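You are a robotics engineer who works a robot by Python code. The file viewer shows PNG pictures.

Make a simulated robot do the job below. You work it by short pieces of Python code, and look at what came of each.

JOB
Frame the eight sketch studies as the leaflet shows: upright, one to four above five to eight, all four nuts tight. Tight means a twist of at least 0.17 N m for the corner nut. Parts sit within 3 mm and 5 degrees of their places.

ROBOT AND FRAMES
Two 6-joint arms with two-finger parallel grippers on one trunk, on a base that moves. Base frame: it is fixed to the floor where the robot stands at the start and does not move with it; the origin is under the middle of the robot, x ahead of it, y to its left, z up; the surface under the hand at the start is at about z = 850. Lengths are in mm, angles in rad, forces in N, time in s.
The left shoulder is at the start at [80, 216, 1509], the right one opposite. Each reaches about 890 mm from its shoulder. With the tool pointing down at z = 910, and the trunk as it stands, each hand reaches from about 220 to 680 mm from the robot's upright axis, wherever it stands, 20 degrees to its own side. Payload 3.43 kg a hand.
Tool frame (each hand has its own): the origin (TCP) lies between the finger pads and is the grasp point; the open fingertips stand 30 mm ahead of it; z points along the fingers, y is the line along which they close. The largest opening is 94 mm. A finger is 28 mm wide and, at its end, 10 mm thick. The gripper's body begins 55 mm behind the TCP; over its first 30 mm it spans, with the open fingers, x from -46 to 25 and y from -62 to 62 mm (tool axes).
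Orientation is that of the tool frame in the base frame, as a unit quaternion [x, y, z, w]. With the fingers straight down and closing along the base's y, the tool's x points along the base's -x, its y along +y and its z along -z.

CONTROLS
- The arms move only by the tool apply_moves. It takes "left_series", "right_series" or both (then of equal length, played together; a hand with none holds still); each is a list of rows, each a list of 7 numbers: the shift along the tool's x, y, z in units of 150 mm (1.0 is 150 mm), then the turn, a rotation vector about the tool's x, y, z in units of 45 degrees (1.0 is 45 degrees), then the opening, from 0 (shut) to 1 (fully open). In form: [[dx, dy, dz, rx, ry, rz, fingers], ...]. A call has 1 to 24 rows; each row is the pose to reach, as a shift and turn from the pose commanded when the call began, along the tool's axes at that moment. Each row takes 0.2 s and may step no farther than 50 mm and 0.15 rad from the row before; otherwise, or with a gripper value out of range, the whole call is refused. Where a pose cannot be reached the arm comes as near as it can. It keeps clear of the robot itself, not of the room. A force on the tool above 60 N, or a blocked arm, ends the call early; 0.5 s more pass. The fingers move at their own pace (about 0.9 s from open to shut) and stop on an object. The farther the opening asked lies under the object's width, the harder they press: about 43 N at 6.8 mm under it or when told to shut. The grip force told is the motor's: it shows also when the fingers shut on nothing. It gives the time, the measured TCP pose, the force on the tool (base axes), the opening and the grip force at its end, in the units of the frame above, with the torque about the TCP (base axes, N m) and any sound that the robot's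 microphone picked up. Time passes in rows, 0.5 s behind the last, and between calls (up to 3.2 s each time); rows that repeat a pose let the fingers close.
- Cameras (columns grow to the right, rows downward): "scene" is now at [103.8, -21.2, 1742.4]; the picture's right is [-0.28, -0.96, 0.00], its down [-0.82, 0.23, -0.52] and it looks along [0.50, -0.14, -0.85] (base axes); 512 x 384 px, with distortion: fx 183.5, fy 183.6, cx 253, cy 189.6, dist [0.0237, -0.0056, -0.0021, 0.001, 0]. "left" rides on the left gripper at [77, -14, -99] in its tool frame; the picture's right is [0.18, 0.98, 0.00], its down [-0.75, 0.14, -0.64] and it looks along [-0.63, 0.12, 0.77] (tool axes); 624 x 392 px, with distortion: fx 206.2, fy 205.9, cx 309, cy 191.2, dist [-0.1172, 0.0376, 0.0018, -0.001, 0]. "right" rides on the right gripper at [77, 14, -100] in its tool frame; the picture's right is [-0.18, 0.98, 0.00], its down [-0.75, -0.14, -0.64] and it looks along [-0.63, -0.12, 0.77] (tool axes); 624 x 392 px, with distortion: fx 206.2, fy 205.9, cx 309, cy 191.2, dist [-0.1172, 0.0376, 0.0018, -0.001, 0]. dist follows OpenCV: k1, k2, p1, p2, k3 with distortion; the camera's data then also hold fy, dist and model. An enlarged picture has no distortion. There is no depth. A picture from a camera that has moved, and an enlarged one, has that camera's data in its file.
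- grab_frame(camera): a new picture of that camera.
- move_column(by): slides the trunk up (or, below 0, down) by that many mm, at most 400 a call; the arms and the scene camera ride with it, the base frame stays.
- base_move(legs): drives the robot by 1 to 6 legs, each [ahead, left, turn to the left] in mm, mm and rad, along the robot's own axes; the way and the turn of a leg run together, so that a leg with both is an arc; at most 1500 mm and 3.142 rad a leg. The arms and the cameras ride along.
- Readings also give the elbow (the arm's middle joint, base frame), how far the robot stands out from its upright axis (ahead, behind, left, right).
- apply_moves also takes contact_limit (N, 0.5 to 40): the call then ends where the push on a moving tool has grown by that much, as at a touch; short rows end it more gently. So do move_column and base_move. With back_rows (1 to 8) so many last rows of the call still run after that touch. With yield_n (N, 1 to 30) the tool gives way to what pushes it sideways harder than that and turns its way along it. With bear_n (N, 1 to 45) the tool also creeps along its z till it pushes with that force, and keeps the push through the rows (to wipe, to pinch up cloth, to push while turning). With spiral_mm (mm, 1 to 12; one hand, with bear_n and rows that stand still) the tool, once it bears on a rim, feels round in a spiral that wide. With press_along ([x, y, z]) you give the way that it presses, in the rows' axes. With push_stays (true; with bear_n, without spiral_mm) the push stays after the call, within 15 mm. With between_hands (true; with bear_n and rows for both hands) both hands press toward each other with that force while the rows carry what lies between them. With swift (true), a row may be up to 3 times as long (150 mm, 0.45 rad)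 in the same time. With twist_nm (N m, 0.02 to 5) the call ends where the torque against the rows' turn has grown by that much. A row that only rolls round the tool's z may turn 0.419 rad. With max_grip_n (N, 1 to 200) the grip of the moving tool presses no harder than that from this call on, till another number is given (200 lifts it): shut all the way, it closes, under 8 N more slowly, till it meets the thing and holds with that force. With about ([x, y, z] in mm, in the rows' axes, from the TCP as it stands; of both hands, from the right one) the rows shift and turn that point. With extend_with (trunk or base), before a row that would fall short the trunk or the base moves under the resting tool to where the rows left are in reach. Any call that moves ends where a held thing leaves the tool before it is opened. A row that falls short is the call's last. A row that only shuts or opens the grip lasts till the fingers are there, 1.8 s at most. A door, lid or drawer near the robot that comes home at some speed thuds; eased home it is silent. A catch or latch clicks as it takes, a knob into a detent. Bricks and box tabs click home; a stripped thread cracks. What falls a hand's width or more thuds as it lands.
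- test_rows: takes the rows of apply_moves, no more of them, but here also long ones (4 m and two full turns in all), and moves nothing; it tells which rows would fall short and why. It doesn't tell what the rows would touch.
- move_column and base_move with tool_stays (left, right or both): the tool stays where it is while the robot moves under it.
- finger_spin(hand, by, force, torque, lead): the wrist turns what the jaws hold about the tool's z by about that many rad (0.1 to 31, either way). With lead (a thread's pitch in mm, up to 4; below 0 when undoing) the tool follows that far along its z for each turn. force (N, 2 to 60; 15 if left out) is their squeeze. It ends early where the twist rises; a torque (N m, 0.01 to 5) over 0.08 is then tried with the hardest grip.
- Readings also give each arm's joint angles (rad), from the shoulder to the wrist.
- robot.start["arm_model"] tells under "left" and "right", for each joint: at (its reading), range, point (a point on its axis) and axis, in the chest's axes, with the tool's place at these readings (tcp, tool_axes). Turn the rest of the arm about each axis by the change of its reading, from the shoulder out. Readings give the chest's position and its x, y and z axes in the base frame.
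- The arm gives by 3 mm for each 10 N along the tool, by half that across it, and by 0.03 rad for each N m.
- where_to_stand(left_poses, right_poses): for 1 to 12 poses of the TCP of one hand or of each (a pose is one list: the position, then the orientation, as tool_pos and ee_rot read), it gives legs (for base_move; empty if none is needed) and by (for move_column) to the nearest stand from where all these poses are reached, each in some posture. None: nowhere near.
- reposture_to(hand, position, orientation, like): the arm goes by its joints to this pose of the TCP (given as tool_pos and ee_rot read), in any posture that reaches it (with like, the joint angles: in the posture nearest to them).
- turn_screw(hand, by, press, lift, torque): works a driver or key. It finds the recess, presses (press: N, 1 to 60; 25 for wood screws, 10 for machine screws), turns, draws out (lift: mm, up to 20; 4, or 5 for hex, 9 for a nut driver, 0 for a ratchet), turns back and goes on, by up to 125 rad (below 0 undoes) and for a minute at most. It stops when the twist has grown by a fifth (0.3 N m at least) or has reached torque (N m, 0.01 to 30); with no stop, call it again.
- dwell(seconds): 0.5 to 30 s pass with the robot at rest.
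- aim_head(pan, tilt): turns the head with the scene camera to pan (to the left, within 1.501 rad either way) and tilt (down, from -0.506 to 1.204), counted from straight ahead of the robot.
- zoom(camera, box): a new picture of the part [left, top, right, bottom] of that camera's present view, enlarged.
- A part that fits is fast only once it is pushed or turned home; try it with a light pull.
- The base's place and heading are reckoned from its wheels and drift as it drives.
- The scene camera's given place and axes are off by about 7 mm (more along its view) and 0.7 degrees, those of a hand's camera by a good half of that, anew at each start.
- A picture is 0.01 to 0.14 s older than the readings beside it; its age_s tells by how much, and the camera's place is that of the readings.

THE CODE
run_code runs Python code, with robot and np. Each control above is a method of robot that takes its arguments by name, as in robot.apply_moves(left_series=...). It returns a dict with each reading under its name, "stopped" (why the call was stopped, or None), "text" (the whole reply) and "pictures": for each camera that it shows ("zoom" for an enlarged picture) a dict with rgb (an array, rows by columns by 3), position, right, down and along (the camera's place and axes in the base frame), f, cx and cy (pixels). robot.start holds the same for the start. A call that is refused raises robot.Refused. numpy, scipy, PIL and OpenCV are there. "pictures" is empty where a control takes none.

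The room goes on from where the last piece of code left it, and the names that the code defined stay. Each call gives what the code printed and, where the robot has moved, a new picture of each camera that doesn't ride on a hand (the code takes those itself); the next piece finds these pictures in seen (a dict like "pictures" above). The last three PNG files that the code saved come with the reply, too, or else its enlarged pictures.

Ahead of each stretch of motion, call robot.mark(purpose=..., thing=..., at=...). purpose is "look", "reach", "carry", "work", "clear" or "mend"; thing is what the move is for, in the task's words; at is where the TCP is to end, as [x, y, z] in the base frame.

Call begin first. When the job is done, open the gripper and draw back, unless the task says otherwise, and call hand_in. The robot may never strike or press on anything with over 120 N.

Request:
begin()

```text
The code runs in /workdir/runs/start0.
time: 0.0
left_tool_pos: [532.3, 0.4, 1094.4]
left_ee_rot: [0.001, 1.0, 0.001, -0.001]
left_wrist_force: [-0.5, 0.3, -0.6]
left_ft_torque: [0.02, 0.01, -0.04]
left_finger_gap: 94.1
left_grip_force: 0.1
left_joint angles: [-0.445, 0.468, 0.0, 1.534, 0.0, -2.0, 0.445]
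left_elbow: [255.8, 129.6, 1204.0]
right_tool_pos: [457.2, -447.8, 998.1]
right_ee_rot: [-0.001, 1.0, 0.0, 0.0]
right_wrist_force: [-0.6, 0.2, -1.2]
right_ft_torque: [0.01, 0.02, 0.0]
right_finger_gap: 94.0
right_grip_force: 0.1
right_joint angles: [0.548, 0.246, 0.0, 1.564, 0.0, -1.808, -0.548]
right_elbow: [185.7, -281.2, 1166.5]
trunk travel left (down, up): [-840.0, 0.0]
robot x, y, heading: [0.2, 0.8, 0.003]
stands out: [584.0, 332.0, 309.0, 507.0]
chest position: [0.7, -0.5, 1509.0]
chest axes: [[1.0, 0.0, -0.0002], [0.0, 1.0, 0.0001], [0.0002, -0.0001, 1.0]]
head pan, tilt: [-0.279, 1.021]
at 0 s; pictures: scene
```

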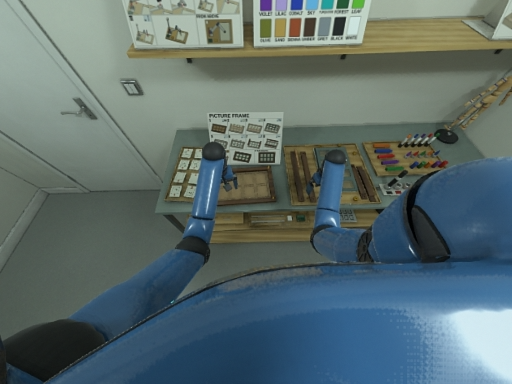

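```python
from PIL import Image
import cv2
print(robot.start.keys())
def save(p,name):
    Image.fromarray(p['rgb']).save(name)
r=robot.zoom(camera='scene',box=[200,105,290,172]); p=r['pictures']['zoom']; print({k:v for k,v in p.items() if k!='rgb'}, p['rgb'].shape)
save(p,'a.png')
r=robot.zoom(camera='scene',box=[160,135,290,215]); p=r['pictures']['zoom'];save(p,'b.png')
r=robot.zoom(camera='scene',box=[275,130,395,220]); p=r['pictures']['zoom'];save(p,'c.png')
```

```text
dict_keys(['stopped', 'text', 'time', 'left_tool_pos', 'left_ee_rot', 'left_wrist_force', 'left_ft_torque', 'left_finger_gap', 'left_grip_force', 'left_joint angles', 'left_elbow', 'right_tool_pos', 'right_ee_rot', 'right_wrist_force', 'right_ft_torque', 'right_finger_gap', 'right_grip_force', 'right_joint angles', 'right_elbow', 'trunk travel left (down, up)', 'robot x, y, heading', 'stands out', 'chest position', 'chest axes', 'head pan, tilt', 'pictures', 'arm_model'])
{'position': array([ 103.8,  -21.2, 1742.4]), 'right': array([-0.2753, -0.9614,  0.    ]), 'down': array([-0.8202,  0.2349, -0.5217]), 'along': array([ 0.5015, -0.1436, -0.8531]), 'f': 1045.9, 'cx': 301.6, 'cy': 481.1, 'age_s': 0.049} (384, 512, 3)
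at 0 s; pictures: a.png, b.png, c.png
```

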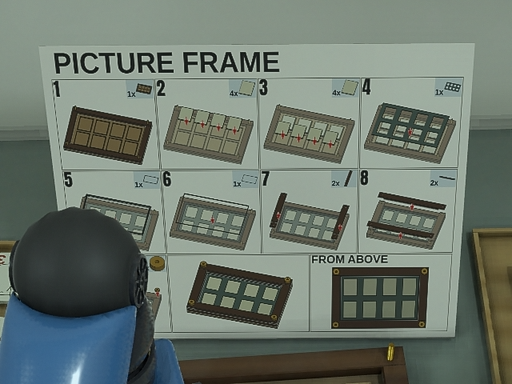

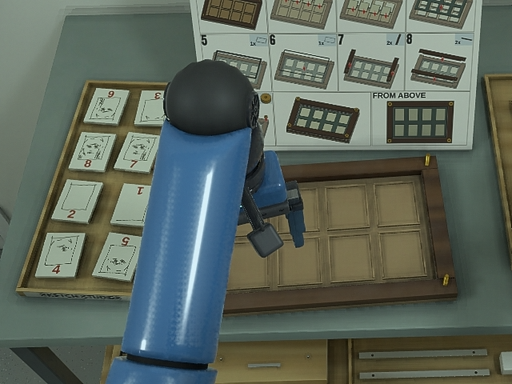

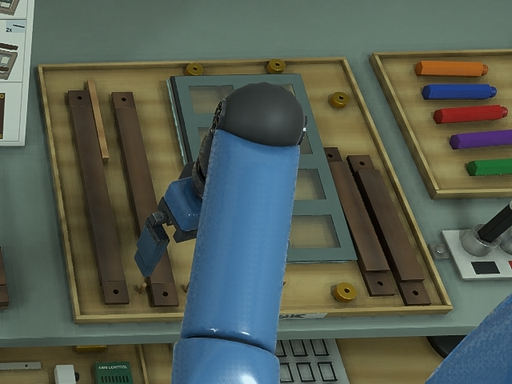

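```python
def zs(cam,box,name,scale=2):
    r=robot.zoom(camera=cam,box=box); p=r['pictures']['zoom']
    im=Image.fromarray(p['rgb']); 
    if scale!=1: im=im.resize((im.width*scale,im.height*scale),Image.BICUBIC)
    im.save(name); return p
def gf(cam,name,scale=2):
    r=robot.grab_frame(camera=cam); p=r['pictures'][cam]
    im=Image.fromarray(p['rgb']); 
    if scale!=1: im=im.resize((im.width*scale,im.height*scale),Image.BICUBIC)
    im.save(name); return p
zs('scene',[207,115,283,167],'a.png')
pl0=gf('left','b.png'); pr0=gf('right','c.png')
print({k:v for k,v in pl0.items() if k!='rgb'})
print(robot.start['arm_model'])
```

```text
{'position': array([ 454.3,  -13.9, 1194.4]), 'right': array([-1.845e-01,  9.828e-01,  3.000e-04]), 'down': array([0.754 , 0.1413, 0.6414]), 'along': array([ 0.6304,  0.1186, -0.7672]), 'f': 206.2, 'cx': 309.0, 'cy': 191.2, 'fy': 205.9, 'dist': array([-0.1172,  0.0376,  0.0018, -0.001 ,  0.    ]), 'model': 'radial', 'age_s': 0.05}
{'left': {'at': [-0.44506, 0.46705, 0.0, 1.53362, 0.0, -2.0005, 0.44506], 'range': [[-1.8675, 1.8675], [-1.15192, 2.16421], [0.0, 0.0], [0.03491, 2.56563], [-2.86234, 2.86234], [-2.00713, 2.00713], [-3.00197, 3.00197]], 'point': [[79.6, 215.8, 102.1], [79.7, 215.8, 0.2], [123.9, 194.7, -96.9], [256.8, 131.3, -306.7], [354.1, 84.9, -298.0], [531.3, 0.4, -208.0], [531.3, 0.4, -278.0]], 'axis': [[-0.0002, 0.0001, 1.0], [-0.4305, -0.9026, 0.0], [0.0, 0.0, 0.0], [-0.4305, -0.9026, 0.0], [-0.8204, 0.3913, -0.4169], [-0.4305, -0.9026, 0.0], [-0.0003, 0.0001, 1.0]], 'slides': [False, False, False, False, False, False, False], 'tcp': [531.4, 0.4, -413.0], 'tool_axes': [[-1.0, 0.0, -0.0003], [0.0, 1.0, -0.0001], [0.0003, -0.0001, -1.0]]}, 'right': {'at': [0.54734, 0.24539, 0.0, 1.56364, 0.0, -1.80886, -0.54734], 'range':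 [[-1.8675, 1.8675], [-1.15192, 2.16421], [0.0, 0.0], [0.03491, 2.56563], [-2.86234, 2.86234], [-2.00713, 2.00713], [-3.00197, 3.00197]], 'point': [[79.6, -215.5, 102.1], [79.7, -215.5, 0.2], [102.2, -229.2, -105.2], [185.6, -280.0, -342.3], [277.4, -336.0, -354.3], [456.5, -445.2, -303.3], [456.6, -445.2, -373.3]], 'axis': [[0.0002, -0.0001, -1.0], [-0.5204, -0.8539, 0.0], [0.0, 0.0, 0.0], [-0.5204, -0.8539, 0.0], [0.8298, -0.5057, 0.2362], [-0.5204, -0.8539, 0.0], [0.0003, -0.0002, -1.0]], 'slides': [False, False, False, False, False, False, False], 'tcp': [456.6, -445.2, -508.3], 'tool_axes': [[-1.0, 0.0, -0.0003], [0.0, 1.0, -0.0002], [0.0003, -0.0002, -1.0]]}}
at 0 s; pictures: a.png, b.png, c.png
```

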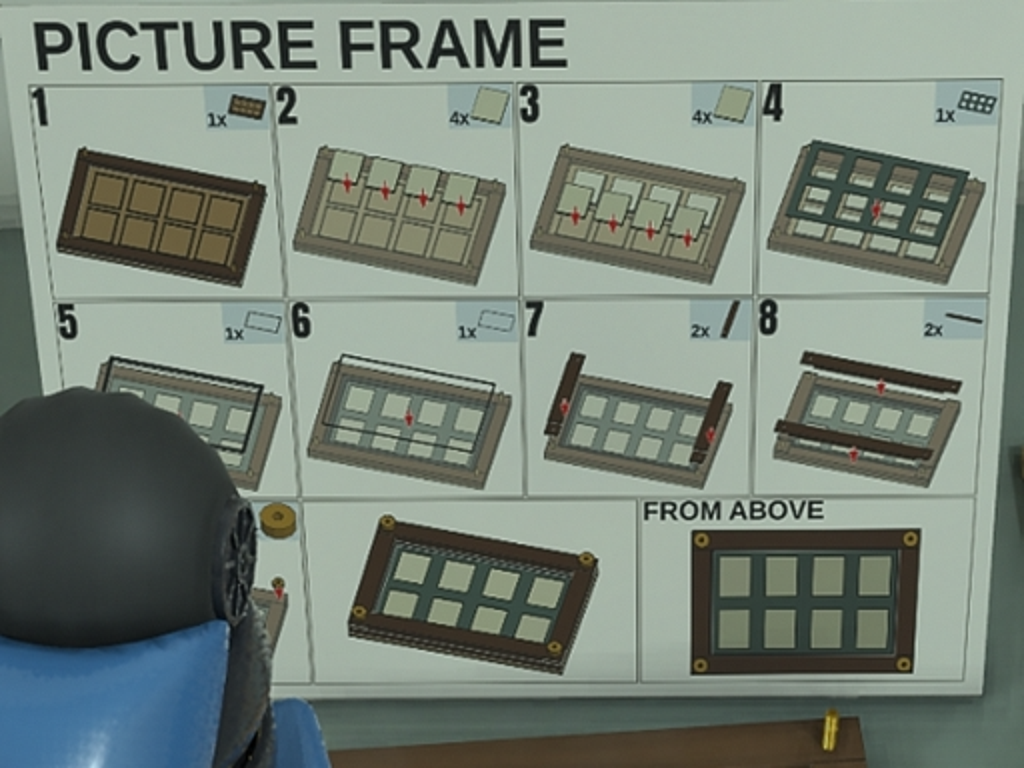

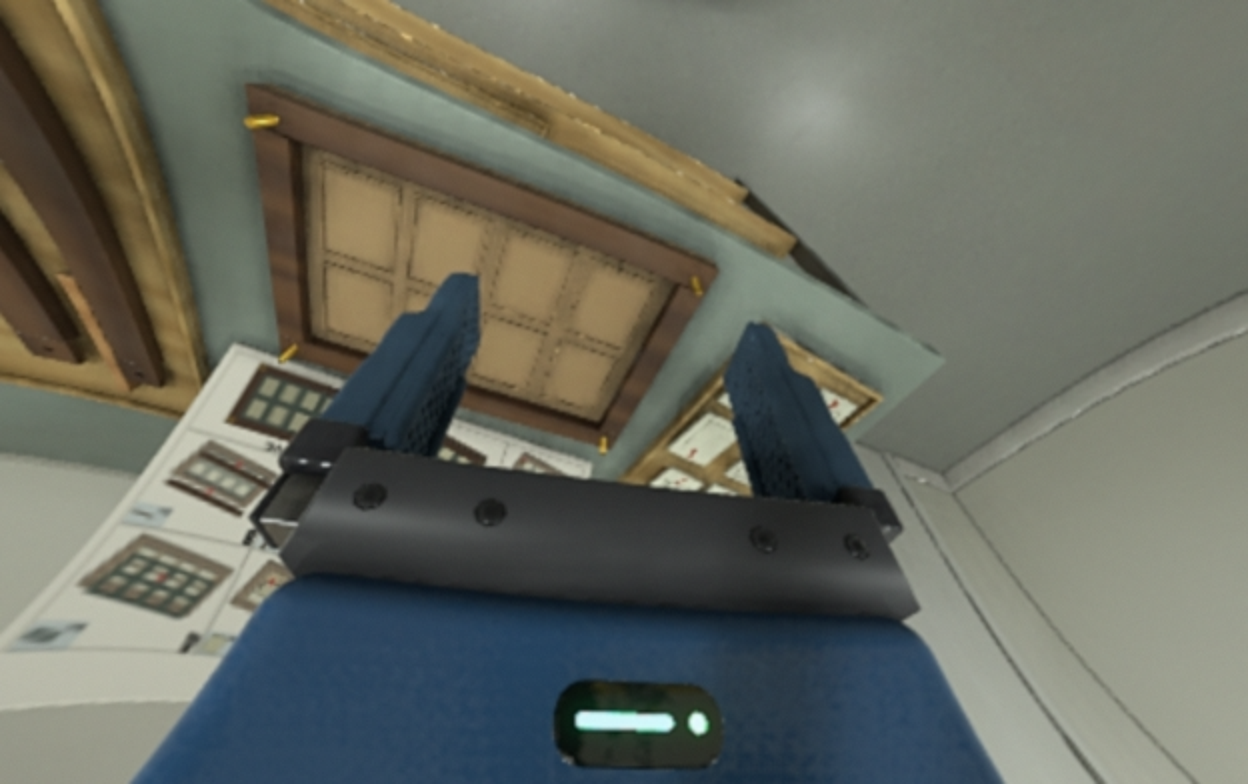

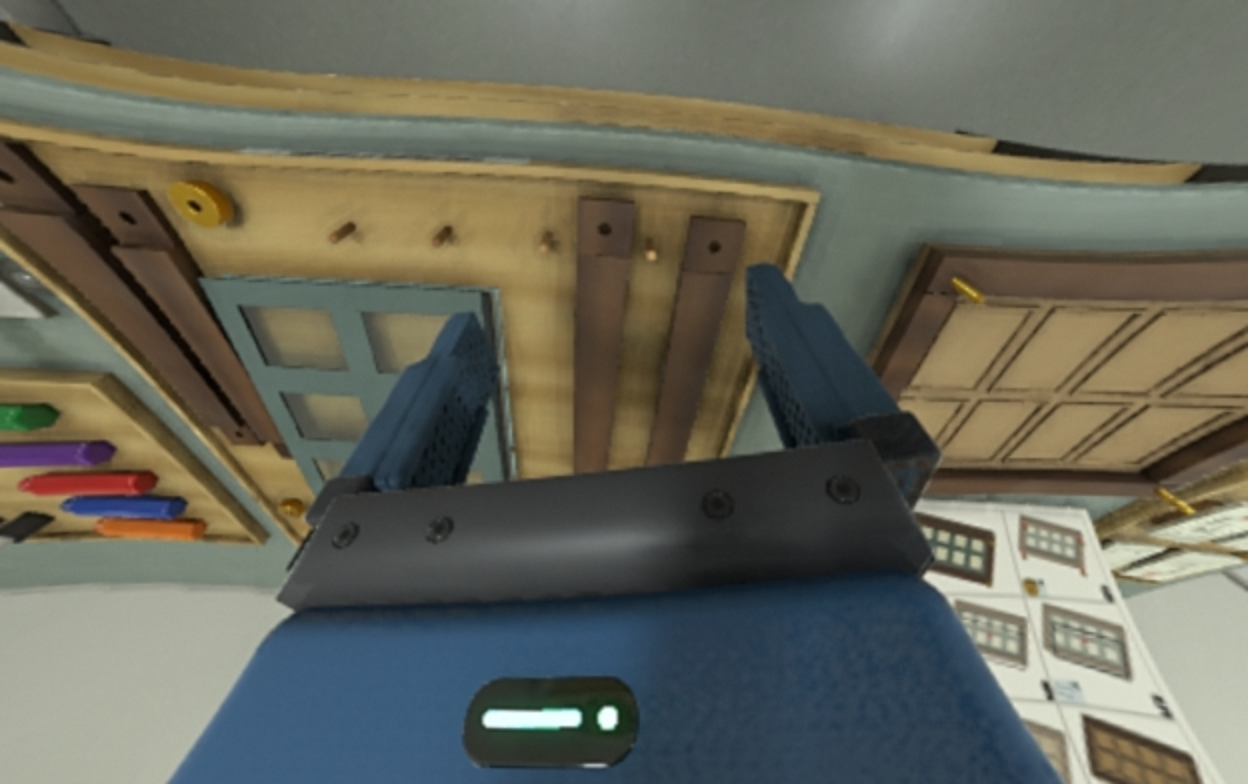

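```python
zs('scene',[282,140,346,188],'a.png')
zs('scene',[322,140,386,188],'b.png')
zs('scene',[282,165,346,213],'c.png')
```

```text
at 0 s; pictures: a.png, b.png, c.png
```

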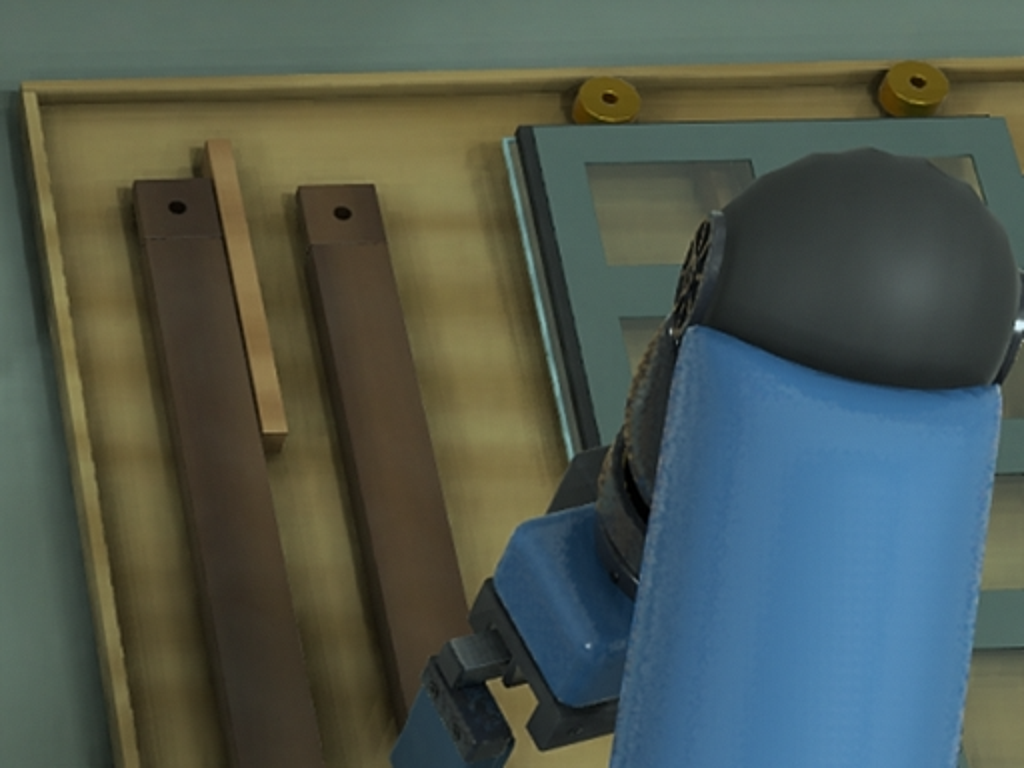

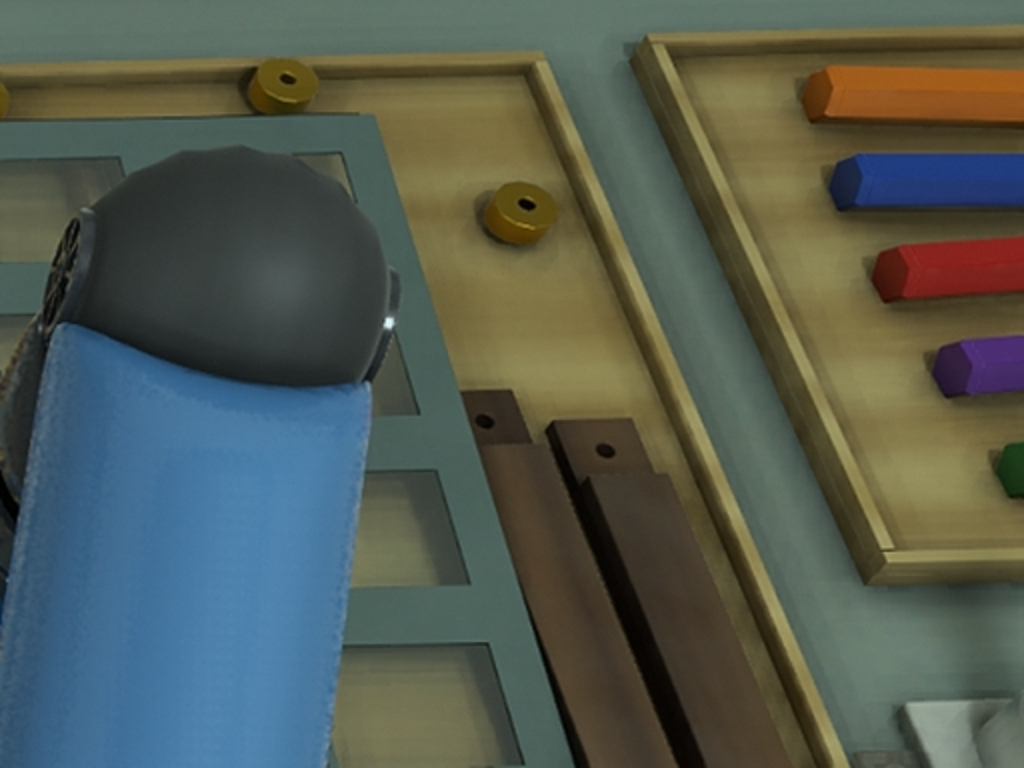

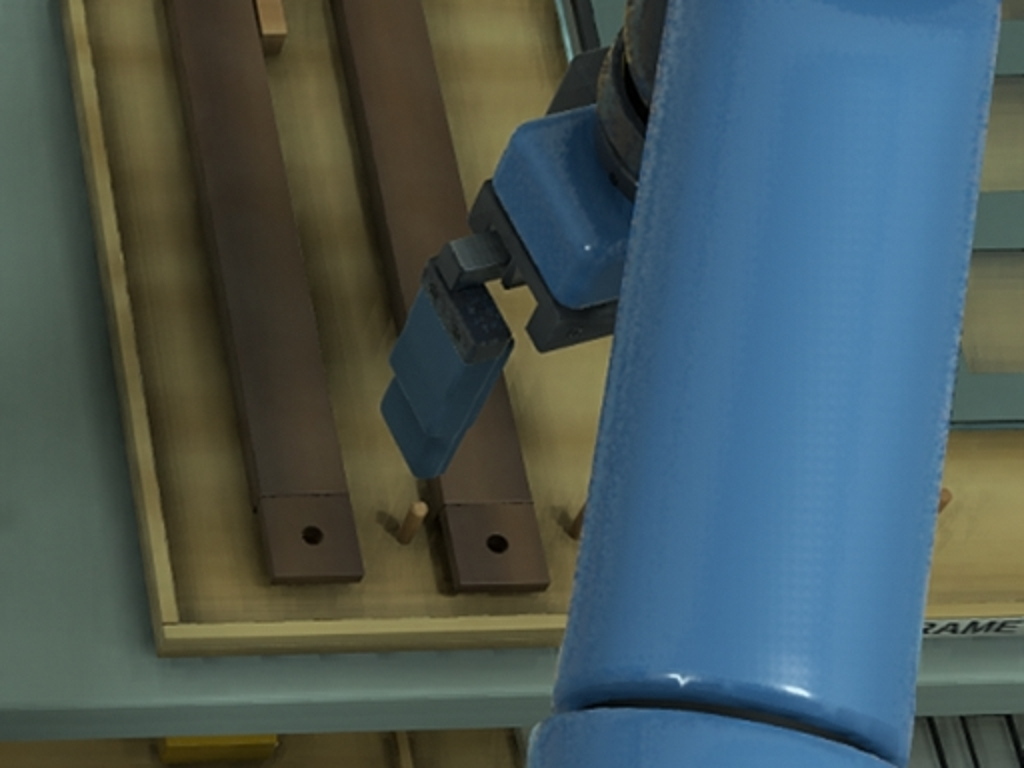

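```python
zs('scene',[160,142,244,205],'a.png')
zs('scene',[210,160,282,214],'b.png')
zs('scene',[330,165,394,213],'c.png')
```

```text
at 0 s; pictures: a.png, b.png, c.png
```

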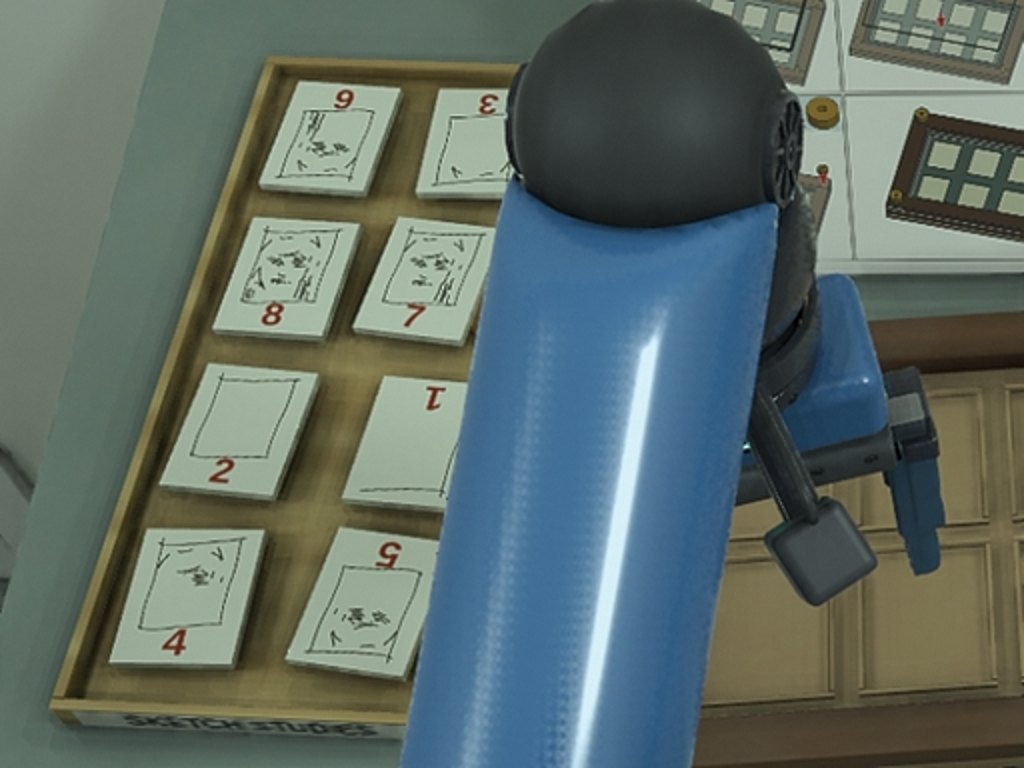

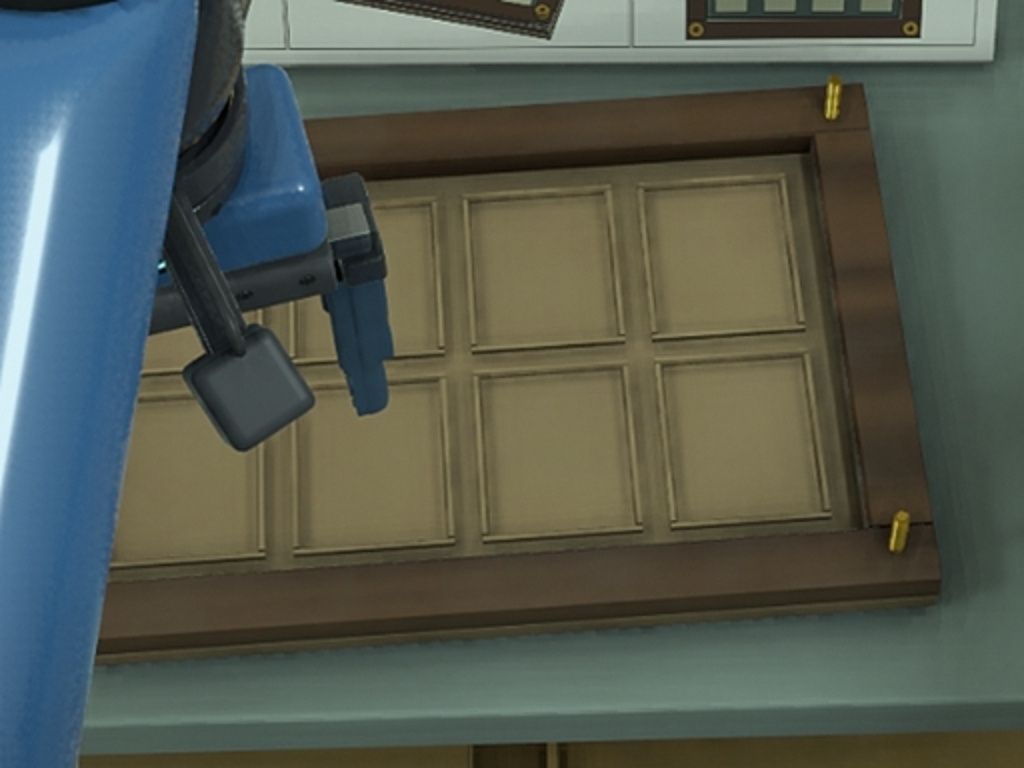

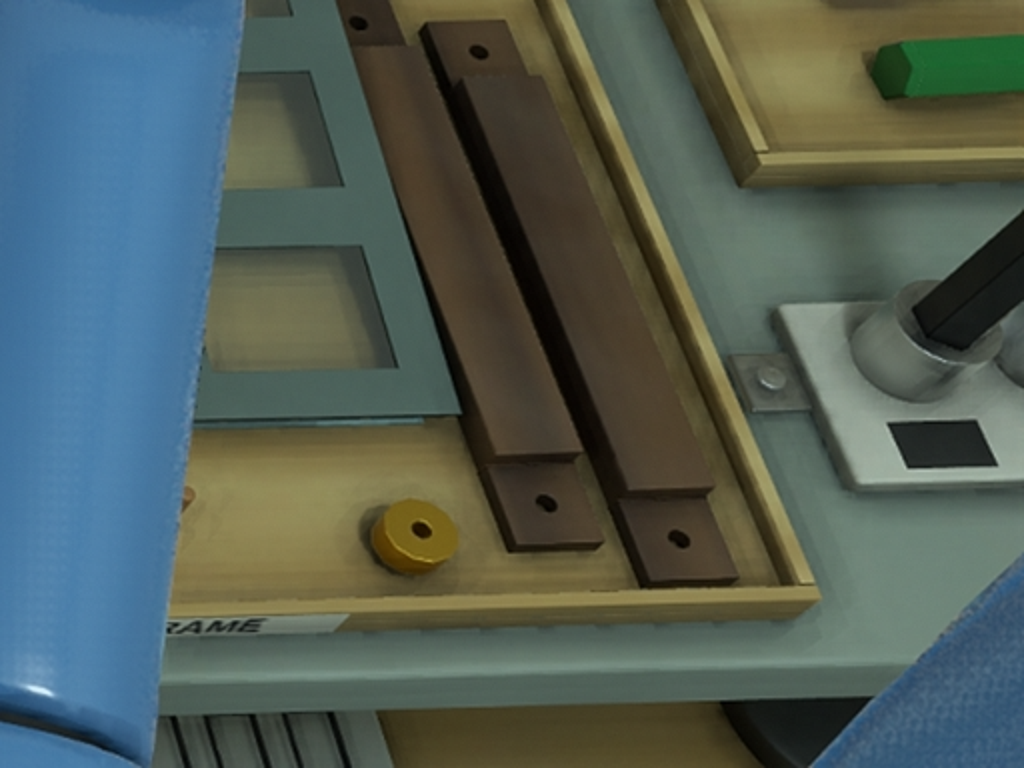

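```python
zs('right',[70,60,290,220],'a.png')
zs('right',[200,70,420,240],'b.png')
zs('right',[400,100,624,280],'c.png')
```

```text
at 0 s; pictures: a.png, b.png, c.png
```

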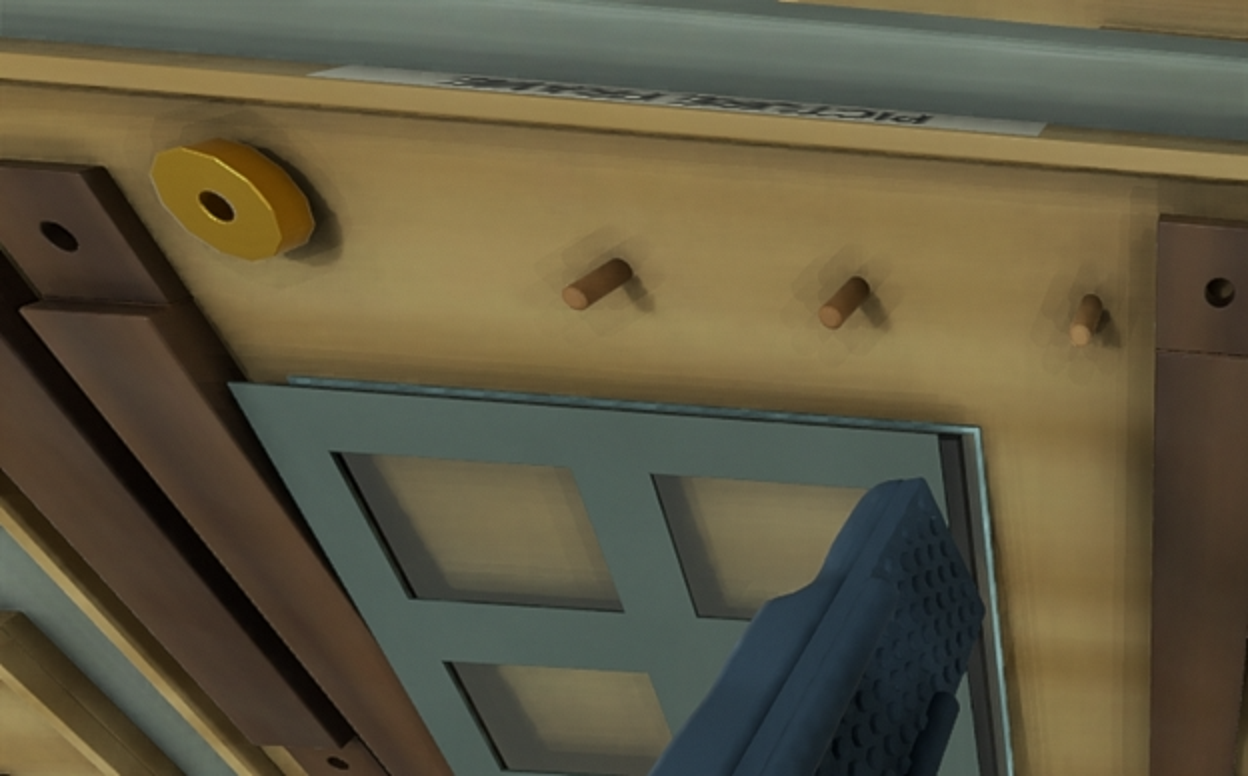

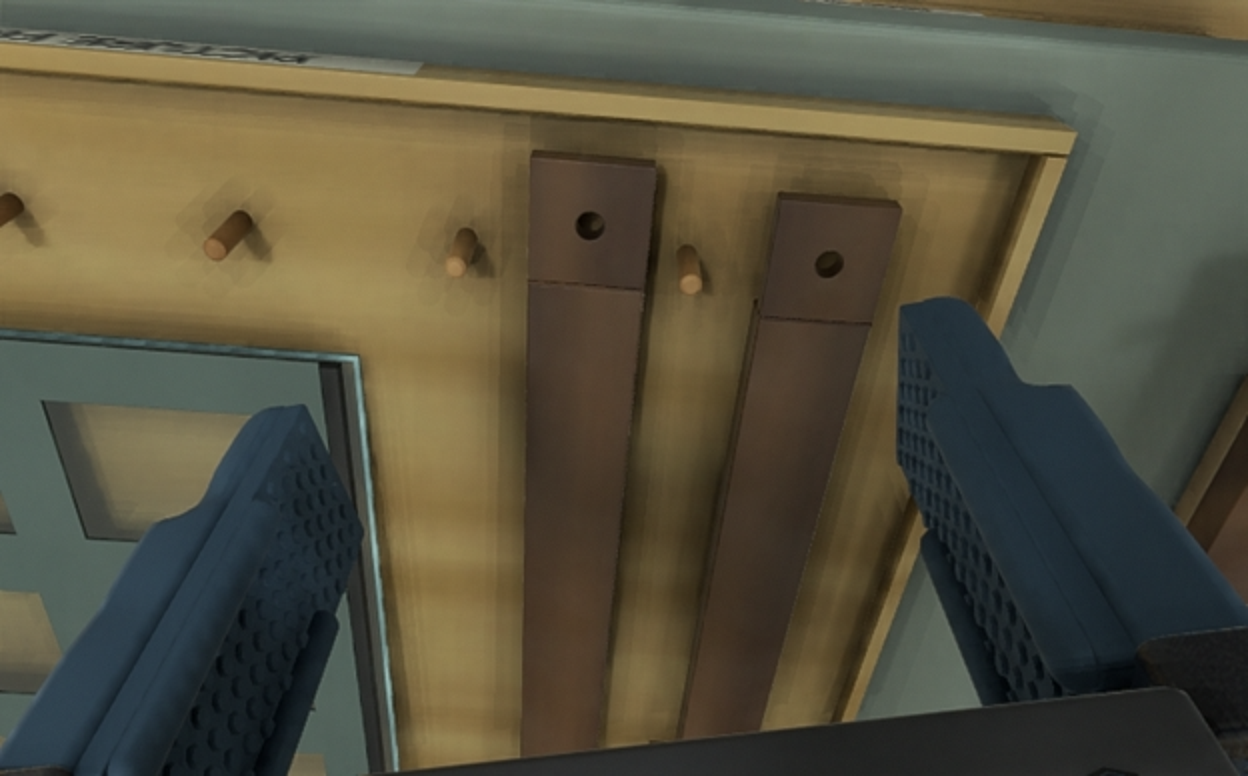

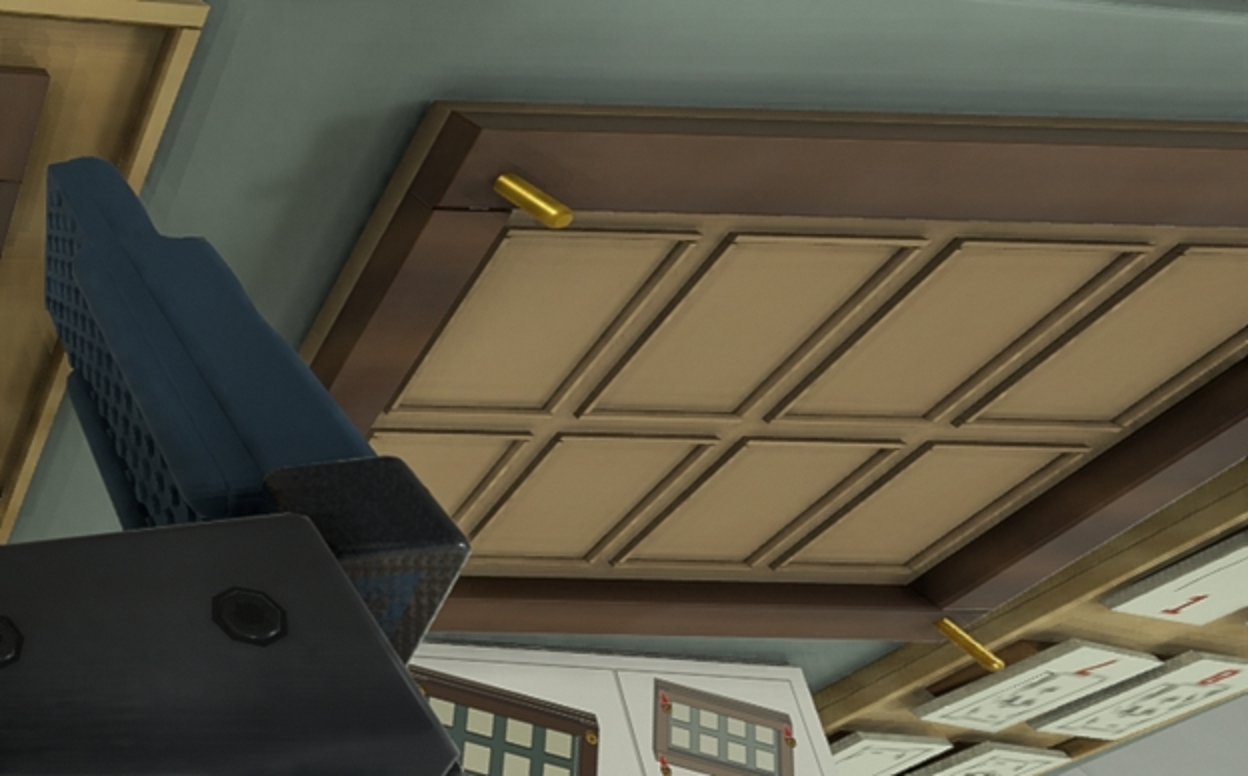

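```python
zs('scene',[224,137,266,168],'a.png')
zs('scene',[245,118,287,150],'b.png')
zs('scene',[206,118,248,150],'c.png')
```

```text
at 0 s; pictures: a.png, b.png, c.png
```

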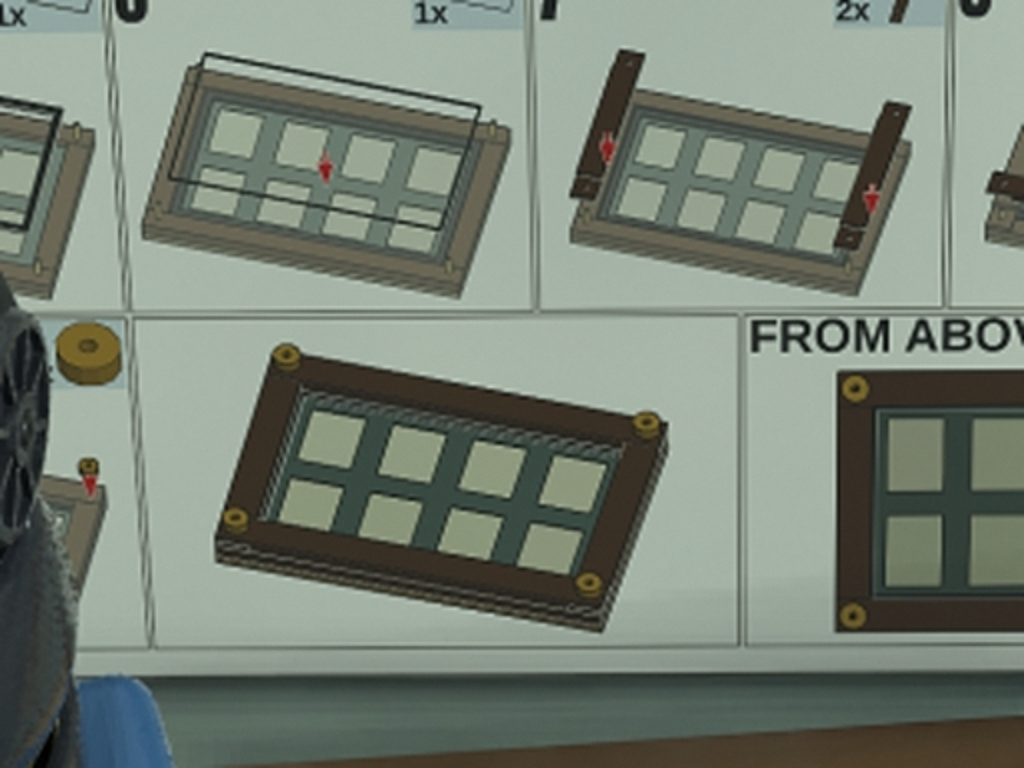

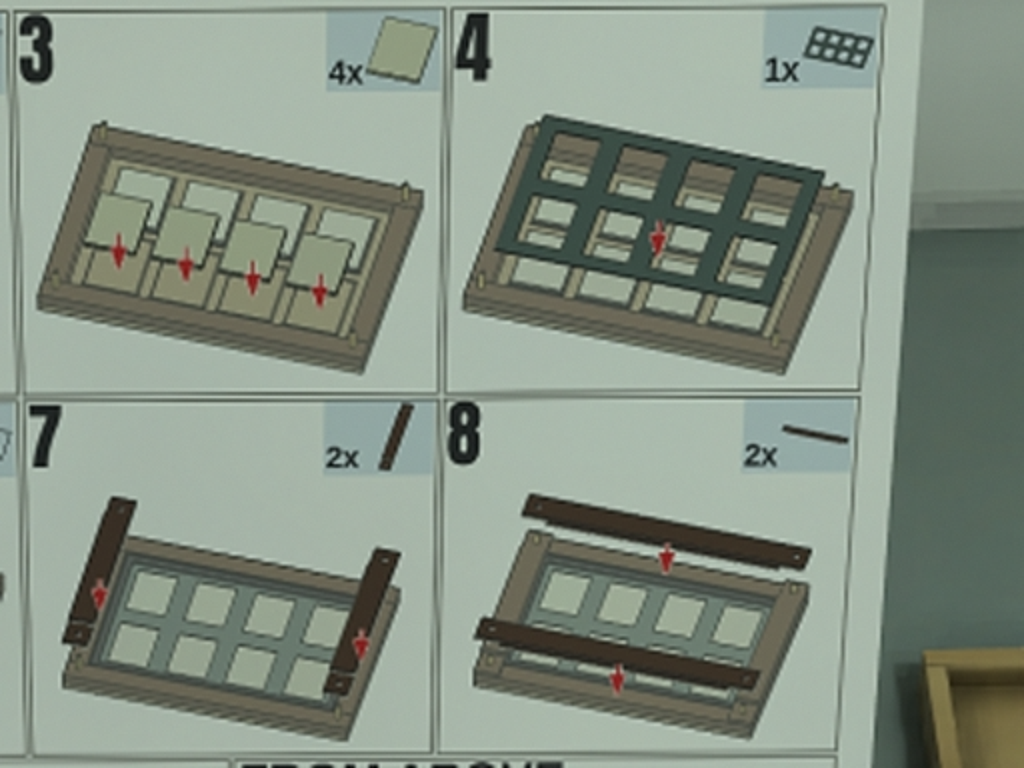

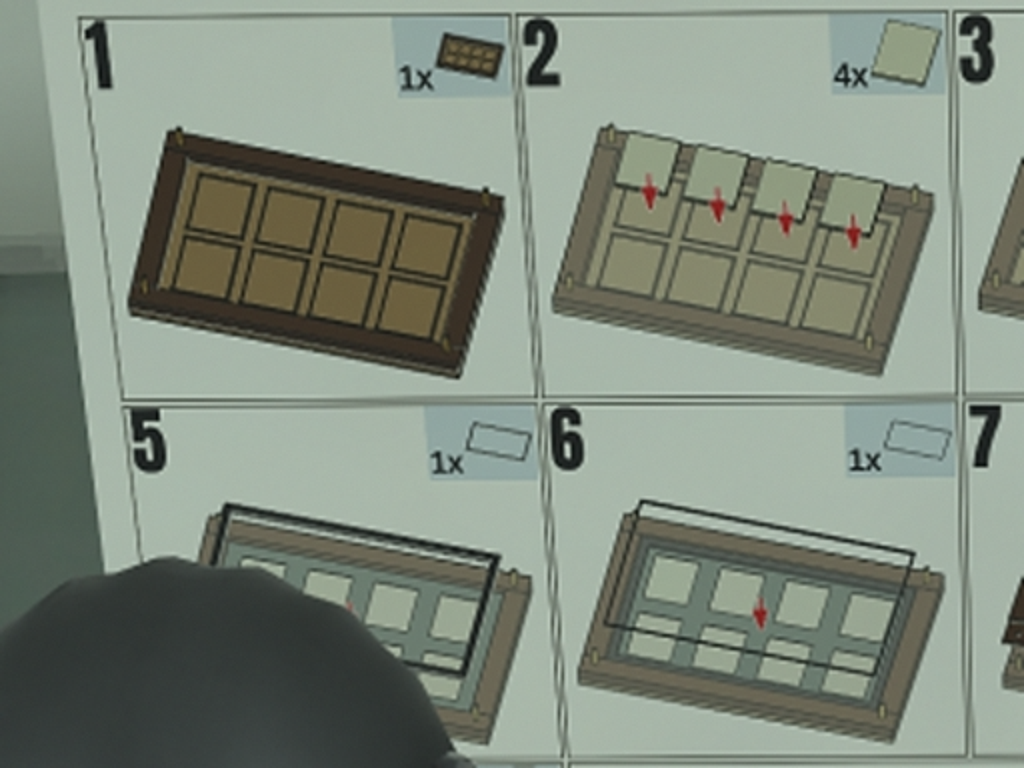

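```python
from scipy.spatial.transform import Rotation as Rot
from PIL import ImageDraw
import pickle,os
np.set_printoptions(precision=2,suppress=True,linewidth=160)
def camR(p):
    M=np.stack([p['right'],p['down'],p['along']],1).astype(float)
    U,S,Vt=np.linalg.svd(M); return U@Vt
def proj(p,P):
    P=np.asarray(P,float); sh=P.shape[:-1]; P=P.reshape(-1,3)
    c=(P-p['position'])@camR(p)
    x=c[:,0]/c[:,2]; y=c[:,1]/c[:,2]
    if 'dist' in p and p['dist'] is not None:
        k1,k2,p1,p2,k3=p['dist']; r2=x*x+y*y; d=1+k1*r2+k2*r2**2+k3*r2**3
        x,y=x*d+2*p1*x*y+p2*(r2+2*x*x), y*d+p1*(r2+2*y*y)+2*p2*x*y
    u=p['f']*x+p['cx']; v=p.get('fy',p['f'])*y+p['cy']
    u[c[:,2]<=0]=-1e4
    return np.stack([u,v],-1).reshape(sh+(2,))
def ray(p,u,v):
    if 'dist' in p and p['dist'] is not None:
        K=np.array([[p['f'],0,p['cx']],[0,p.get('fy',p['f']),p['cy']],[0,0,1.]])
        x,y=cv2.undistortPointsIter(np.array([[[u,v]]],float),K,np.array(p['dist'],float),None,None,(3,100,1e-9))[0,0]
    else: x=(u-p['cx'])/p['f']; y=(v-p['cy'])/p['f']
    d=camR(p)@np.array([x,y,1.]); return d/np.linalg.norm(d)
def hit(p,u,v,z):
    d=ray(p,u,v); return p['position']+d*(z-p['position'][2])/d[2]
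def ortho_arr(ps,z,x0,x1,y0,y1,s):
    # picture up=+x, left=+y
    if isinstance(ps,dict): ps=[ps]
    H=int(round((x1-x0)*s)); W=int(round((y1-y0)*s))
    X=x1-(np.arange(H)+.5)/s; Y=y1-(np.arange(W)+.5)/s
    P=np.stack([np.repeat(X[:,None],W,1),np.repeat(Y[None],H,0),np.full((H,W),float(z))],-1)
    out=np.zeros((H,W,3),np.uint8); best=np.full((H,W),-1e9)
    for p in ps:
        uv=proj(p,P).astype(np.float32); h,w=p['rgb'].shape[:2]
        im=cv2.remap(p['rgb'],uv[...,0],uv[...,1],cv2.INTER_CUBIC)
        m=np.minimum(np.minimum(uv[...,0],w-1-uv[...,0]),np.minimum(uv[...,1],h-1-uv[...,1]))
        ok=(m>0)&(m>best); out[ok]=im[ok]; best[ok]=m[ok]
    return out
def ortho(ps,z,x0,x1,y0,y1,s,name,grid=20,marks=None,polys=None):
    out=ortho_arr(ps,z,x0,x1,y0,y1,s); H,W=out.shape[:2]
    im=Image.fromarray(out); d=ImageDraw.Draw(im,'RGBA')
    if grid:
        for x in np.arange(np.ceil(x0/grid)*grid,x1,grid):
            v=(x1-x)*s-.5; d.line([0,v,W,v],fill=(255,255,0,45)); d.text((2,v-11),'%d'%x,fill=(255,255,0,255))
        for y in np.arange(np.ceil(y0/grid)*grid,y1,grid):
            u=(y1-y)*s-.5; d.line([u,0,u,H],fill=(255,255,0,45)); d.text((u+2,2),'%d'%y,fill=(255,255,0,255))
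    for m in (marks if marks is not None else []):
        u=(y1-m[1])*s-.5; v=(x1-m[0])*s-.5; d.line([u-6,v,u+6,v],fill=(255,0,255,255)); d.line([u,v-6,u,v+6],fill=(255,0,255,255))
    for pl in (polys if polys is not None else []):
        q=[((y1-m[1])*s-.5,(x1-m[0])*s-.5) for m in pl]; d.line(q+q[:1],fill=(255,0,255,200))
    im.save(name); return out
def tiles(cam,x0,y0,x1,y1,w,h,ov=0.8):
    ps=[]
    nx=max(1,int(np.ceil((x1-x0-w)/(w*ov)))+1); ny=max(1,int(np.ceil((y1-y0-h)/(h*ov)))+1)
    for a in np.linspace(x0,x1-w,nx):
        for b in np.linspace(y0,y1-h,ny):
            ps.append(robot.zoom(camera=cam,box=[float(a),float(b),float(a+w),float(b+h)])['pictures']['zoom'])
    return ps
S0=tiles('scene',155,125,400,220,80,60)
print(len(S0))
ortho(S0,858,380,780,-200,380,2,'a.png')
ortho(S0,858,380,820,-760,-200,2,'b.png')
```

```text
8
at 0 s; pictures: a.png, b.png
```

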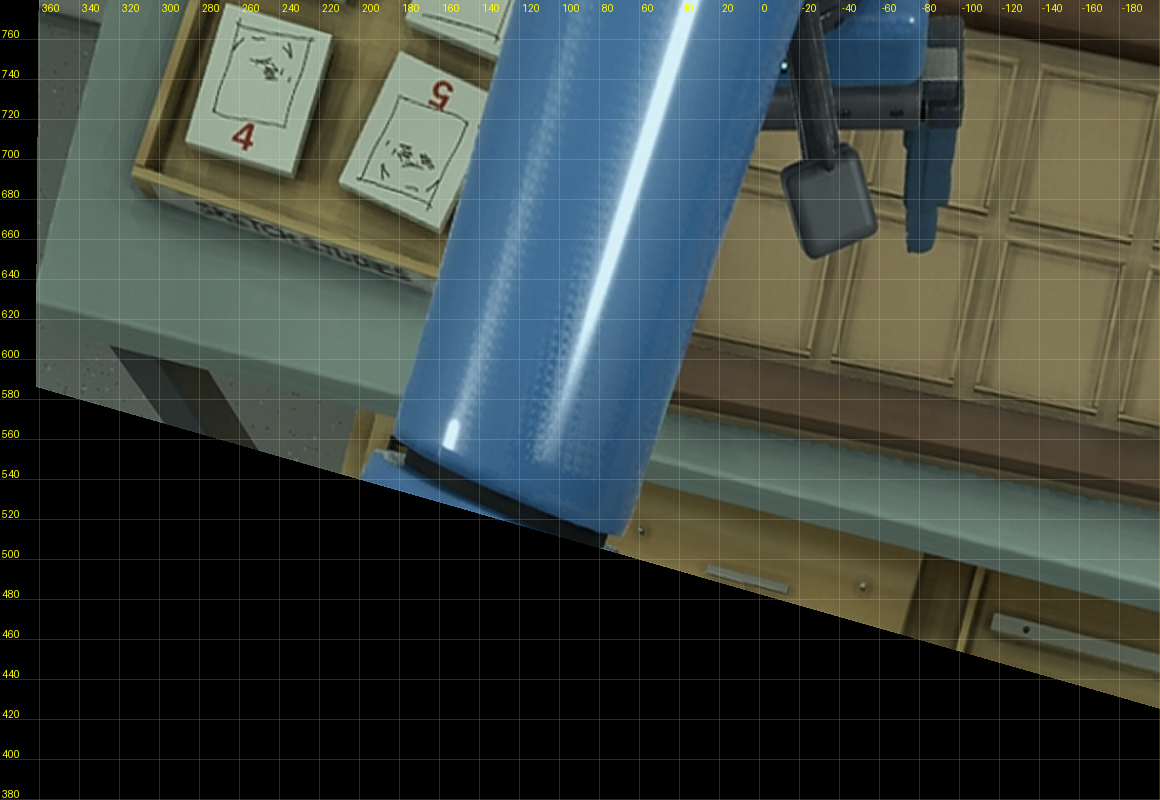

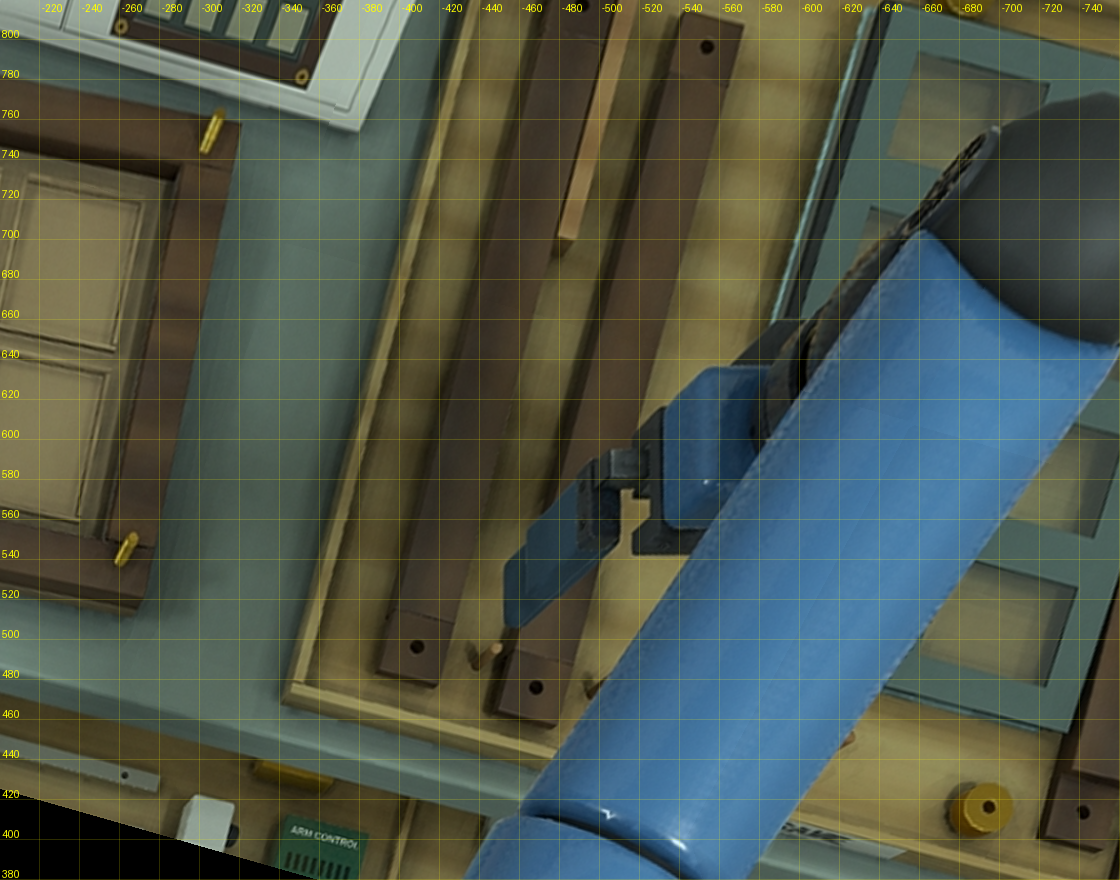

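```python
TH=np.radians(-15.6)
RB=Rot.from_euler('z',TH).as_matrix()   # bench->base
def toB(p):
    q=dict(p)
    for k in ('position','right','down','along'): q[k]=RB.T@np.asarray(p[k],float)
    return q
SB=[toB(p) for p in S0]
ortho(SB,858,480,1060,-200,560,1.6,'a.png')
ortho(SB,858,480,1000,-720,-150,2,'b.png')
gf('scene','c.png')
```

```text
at 0 s; pictures: a.png, b.png, c.png
```

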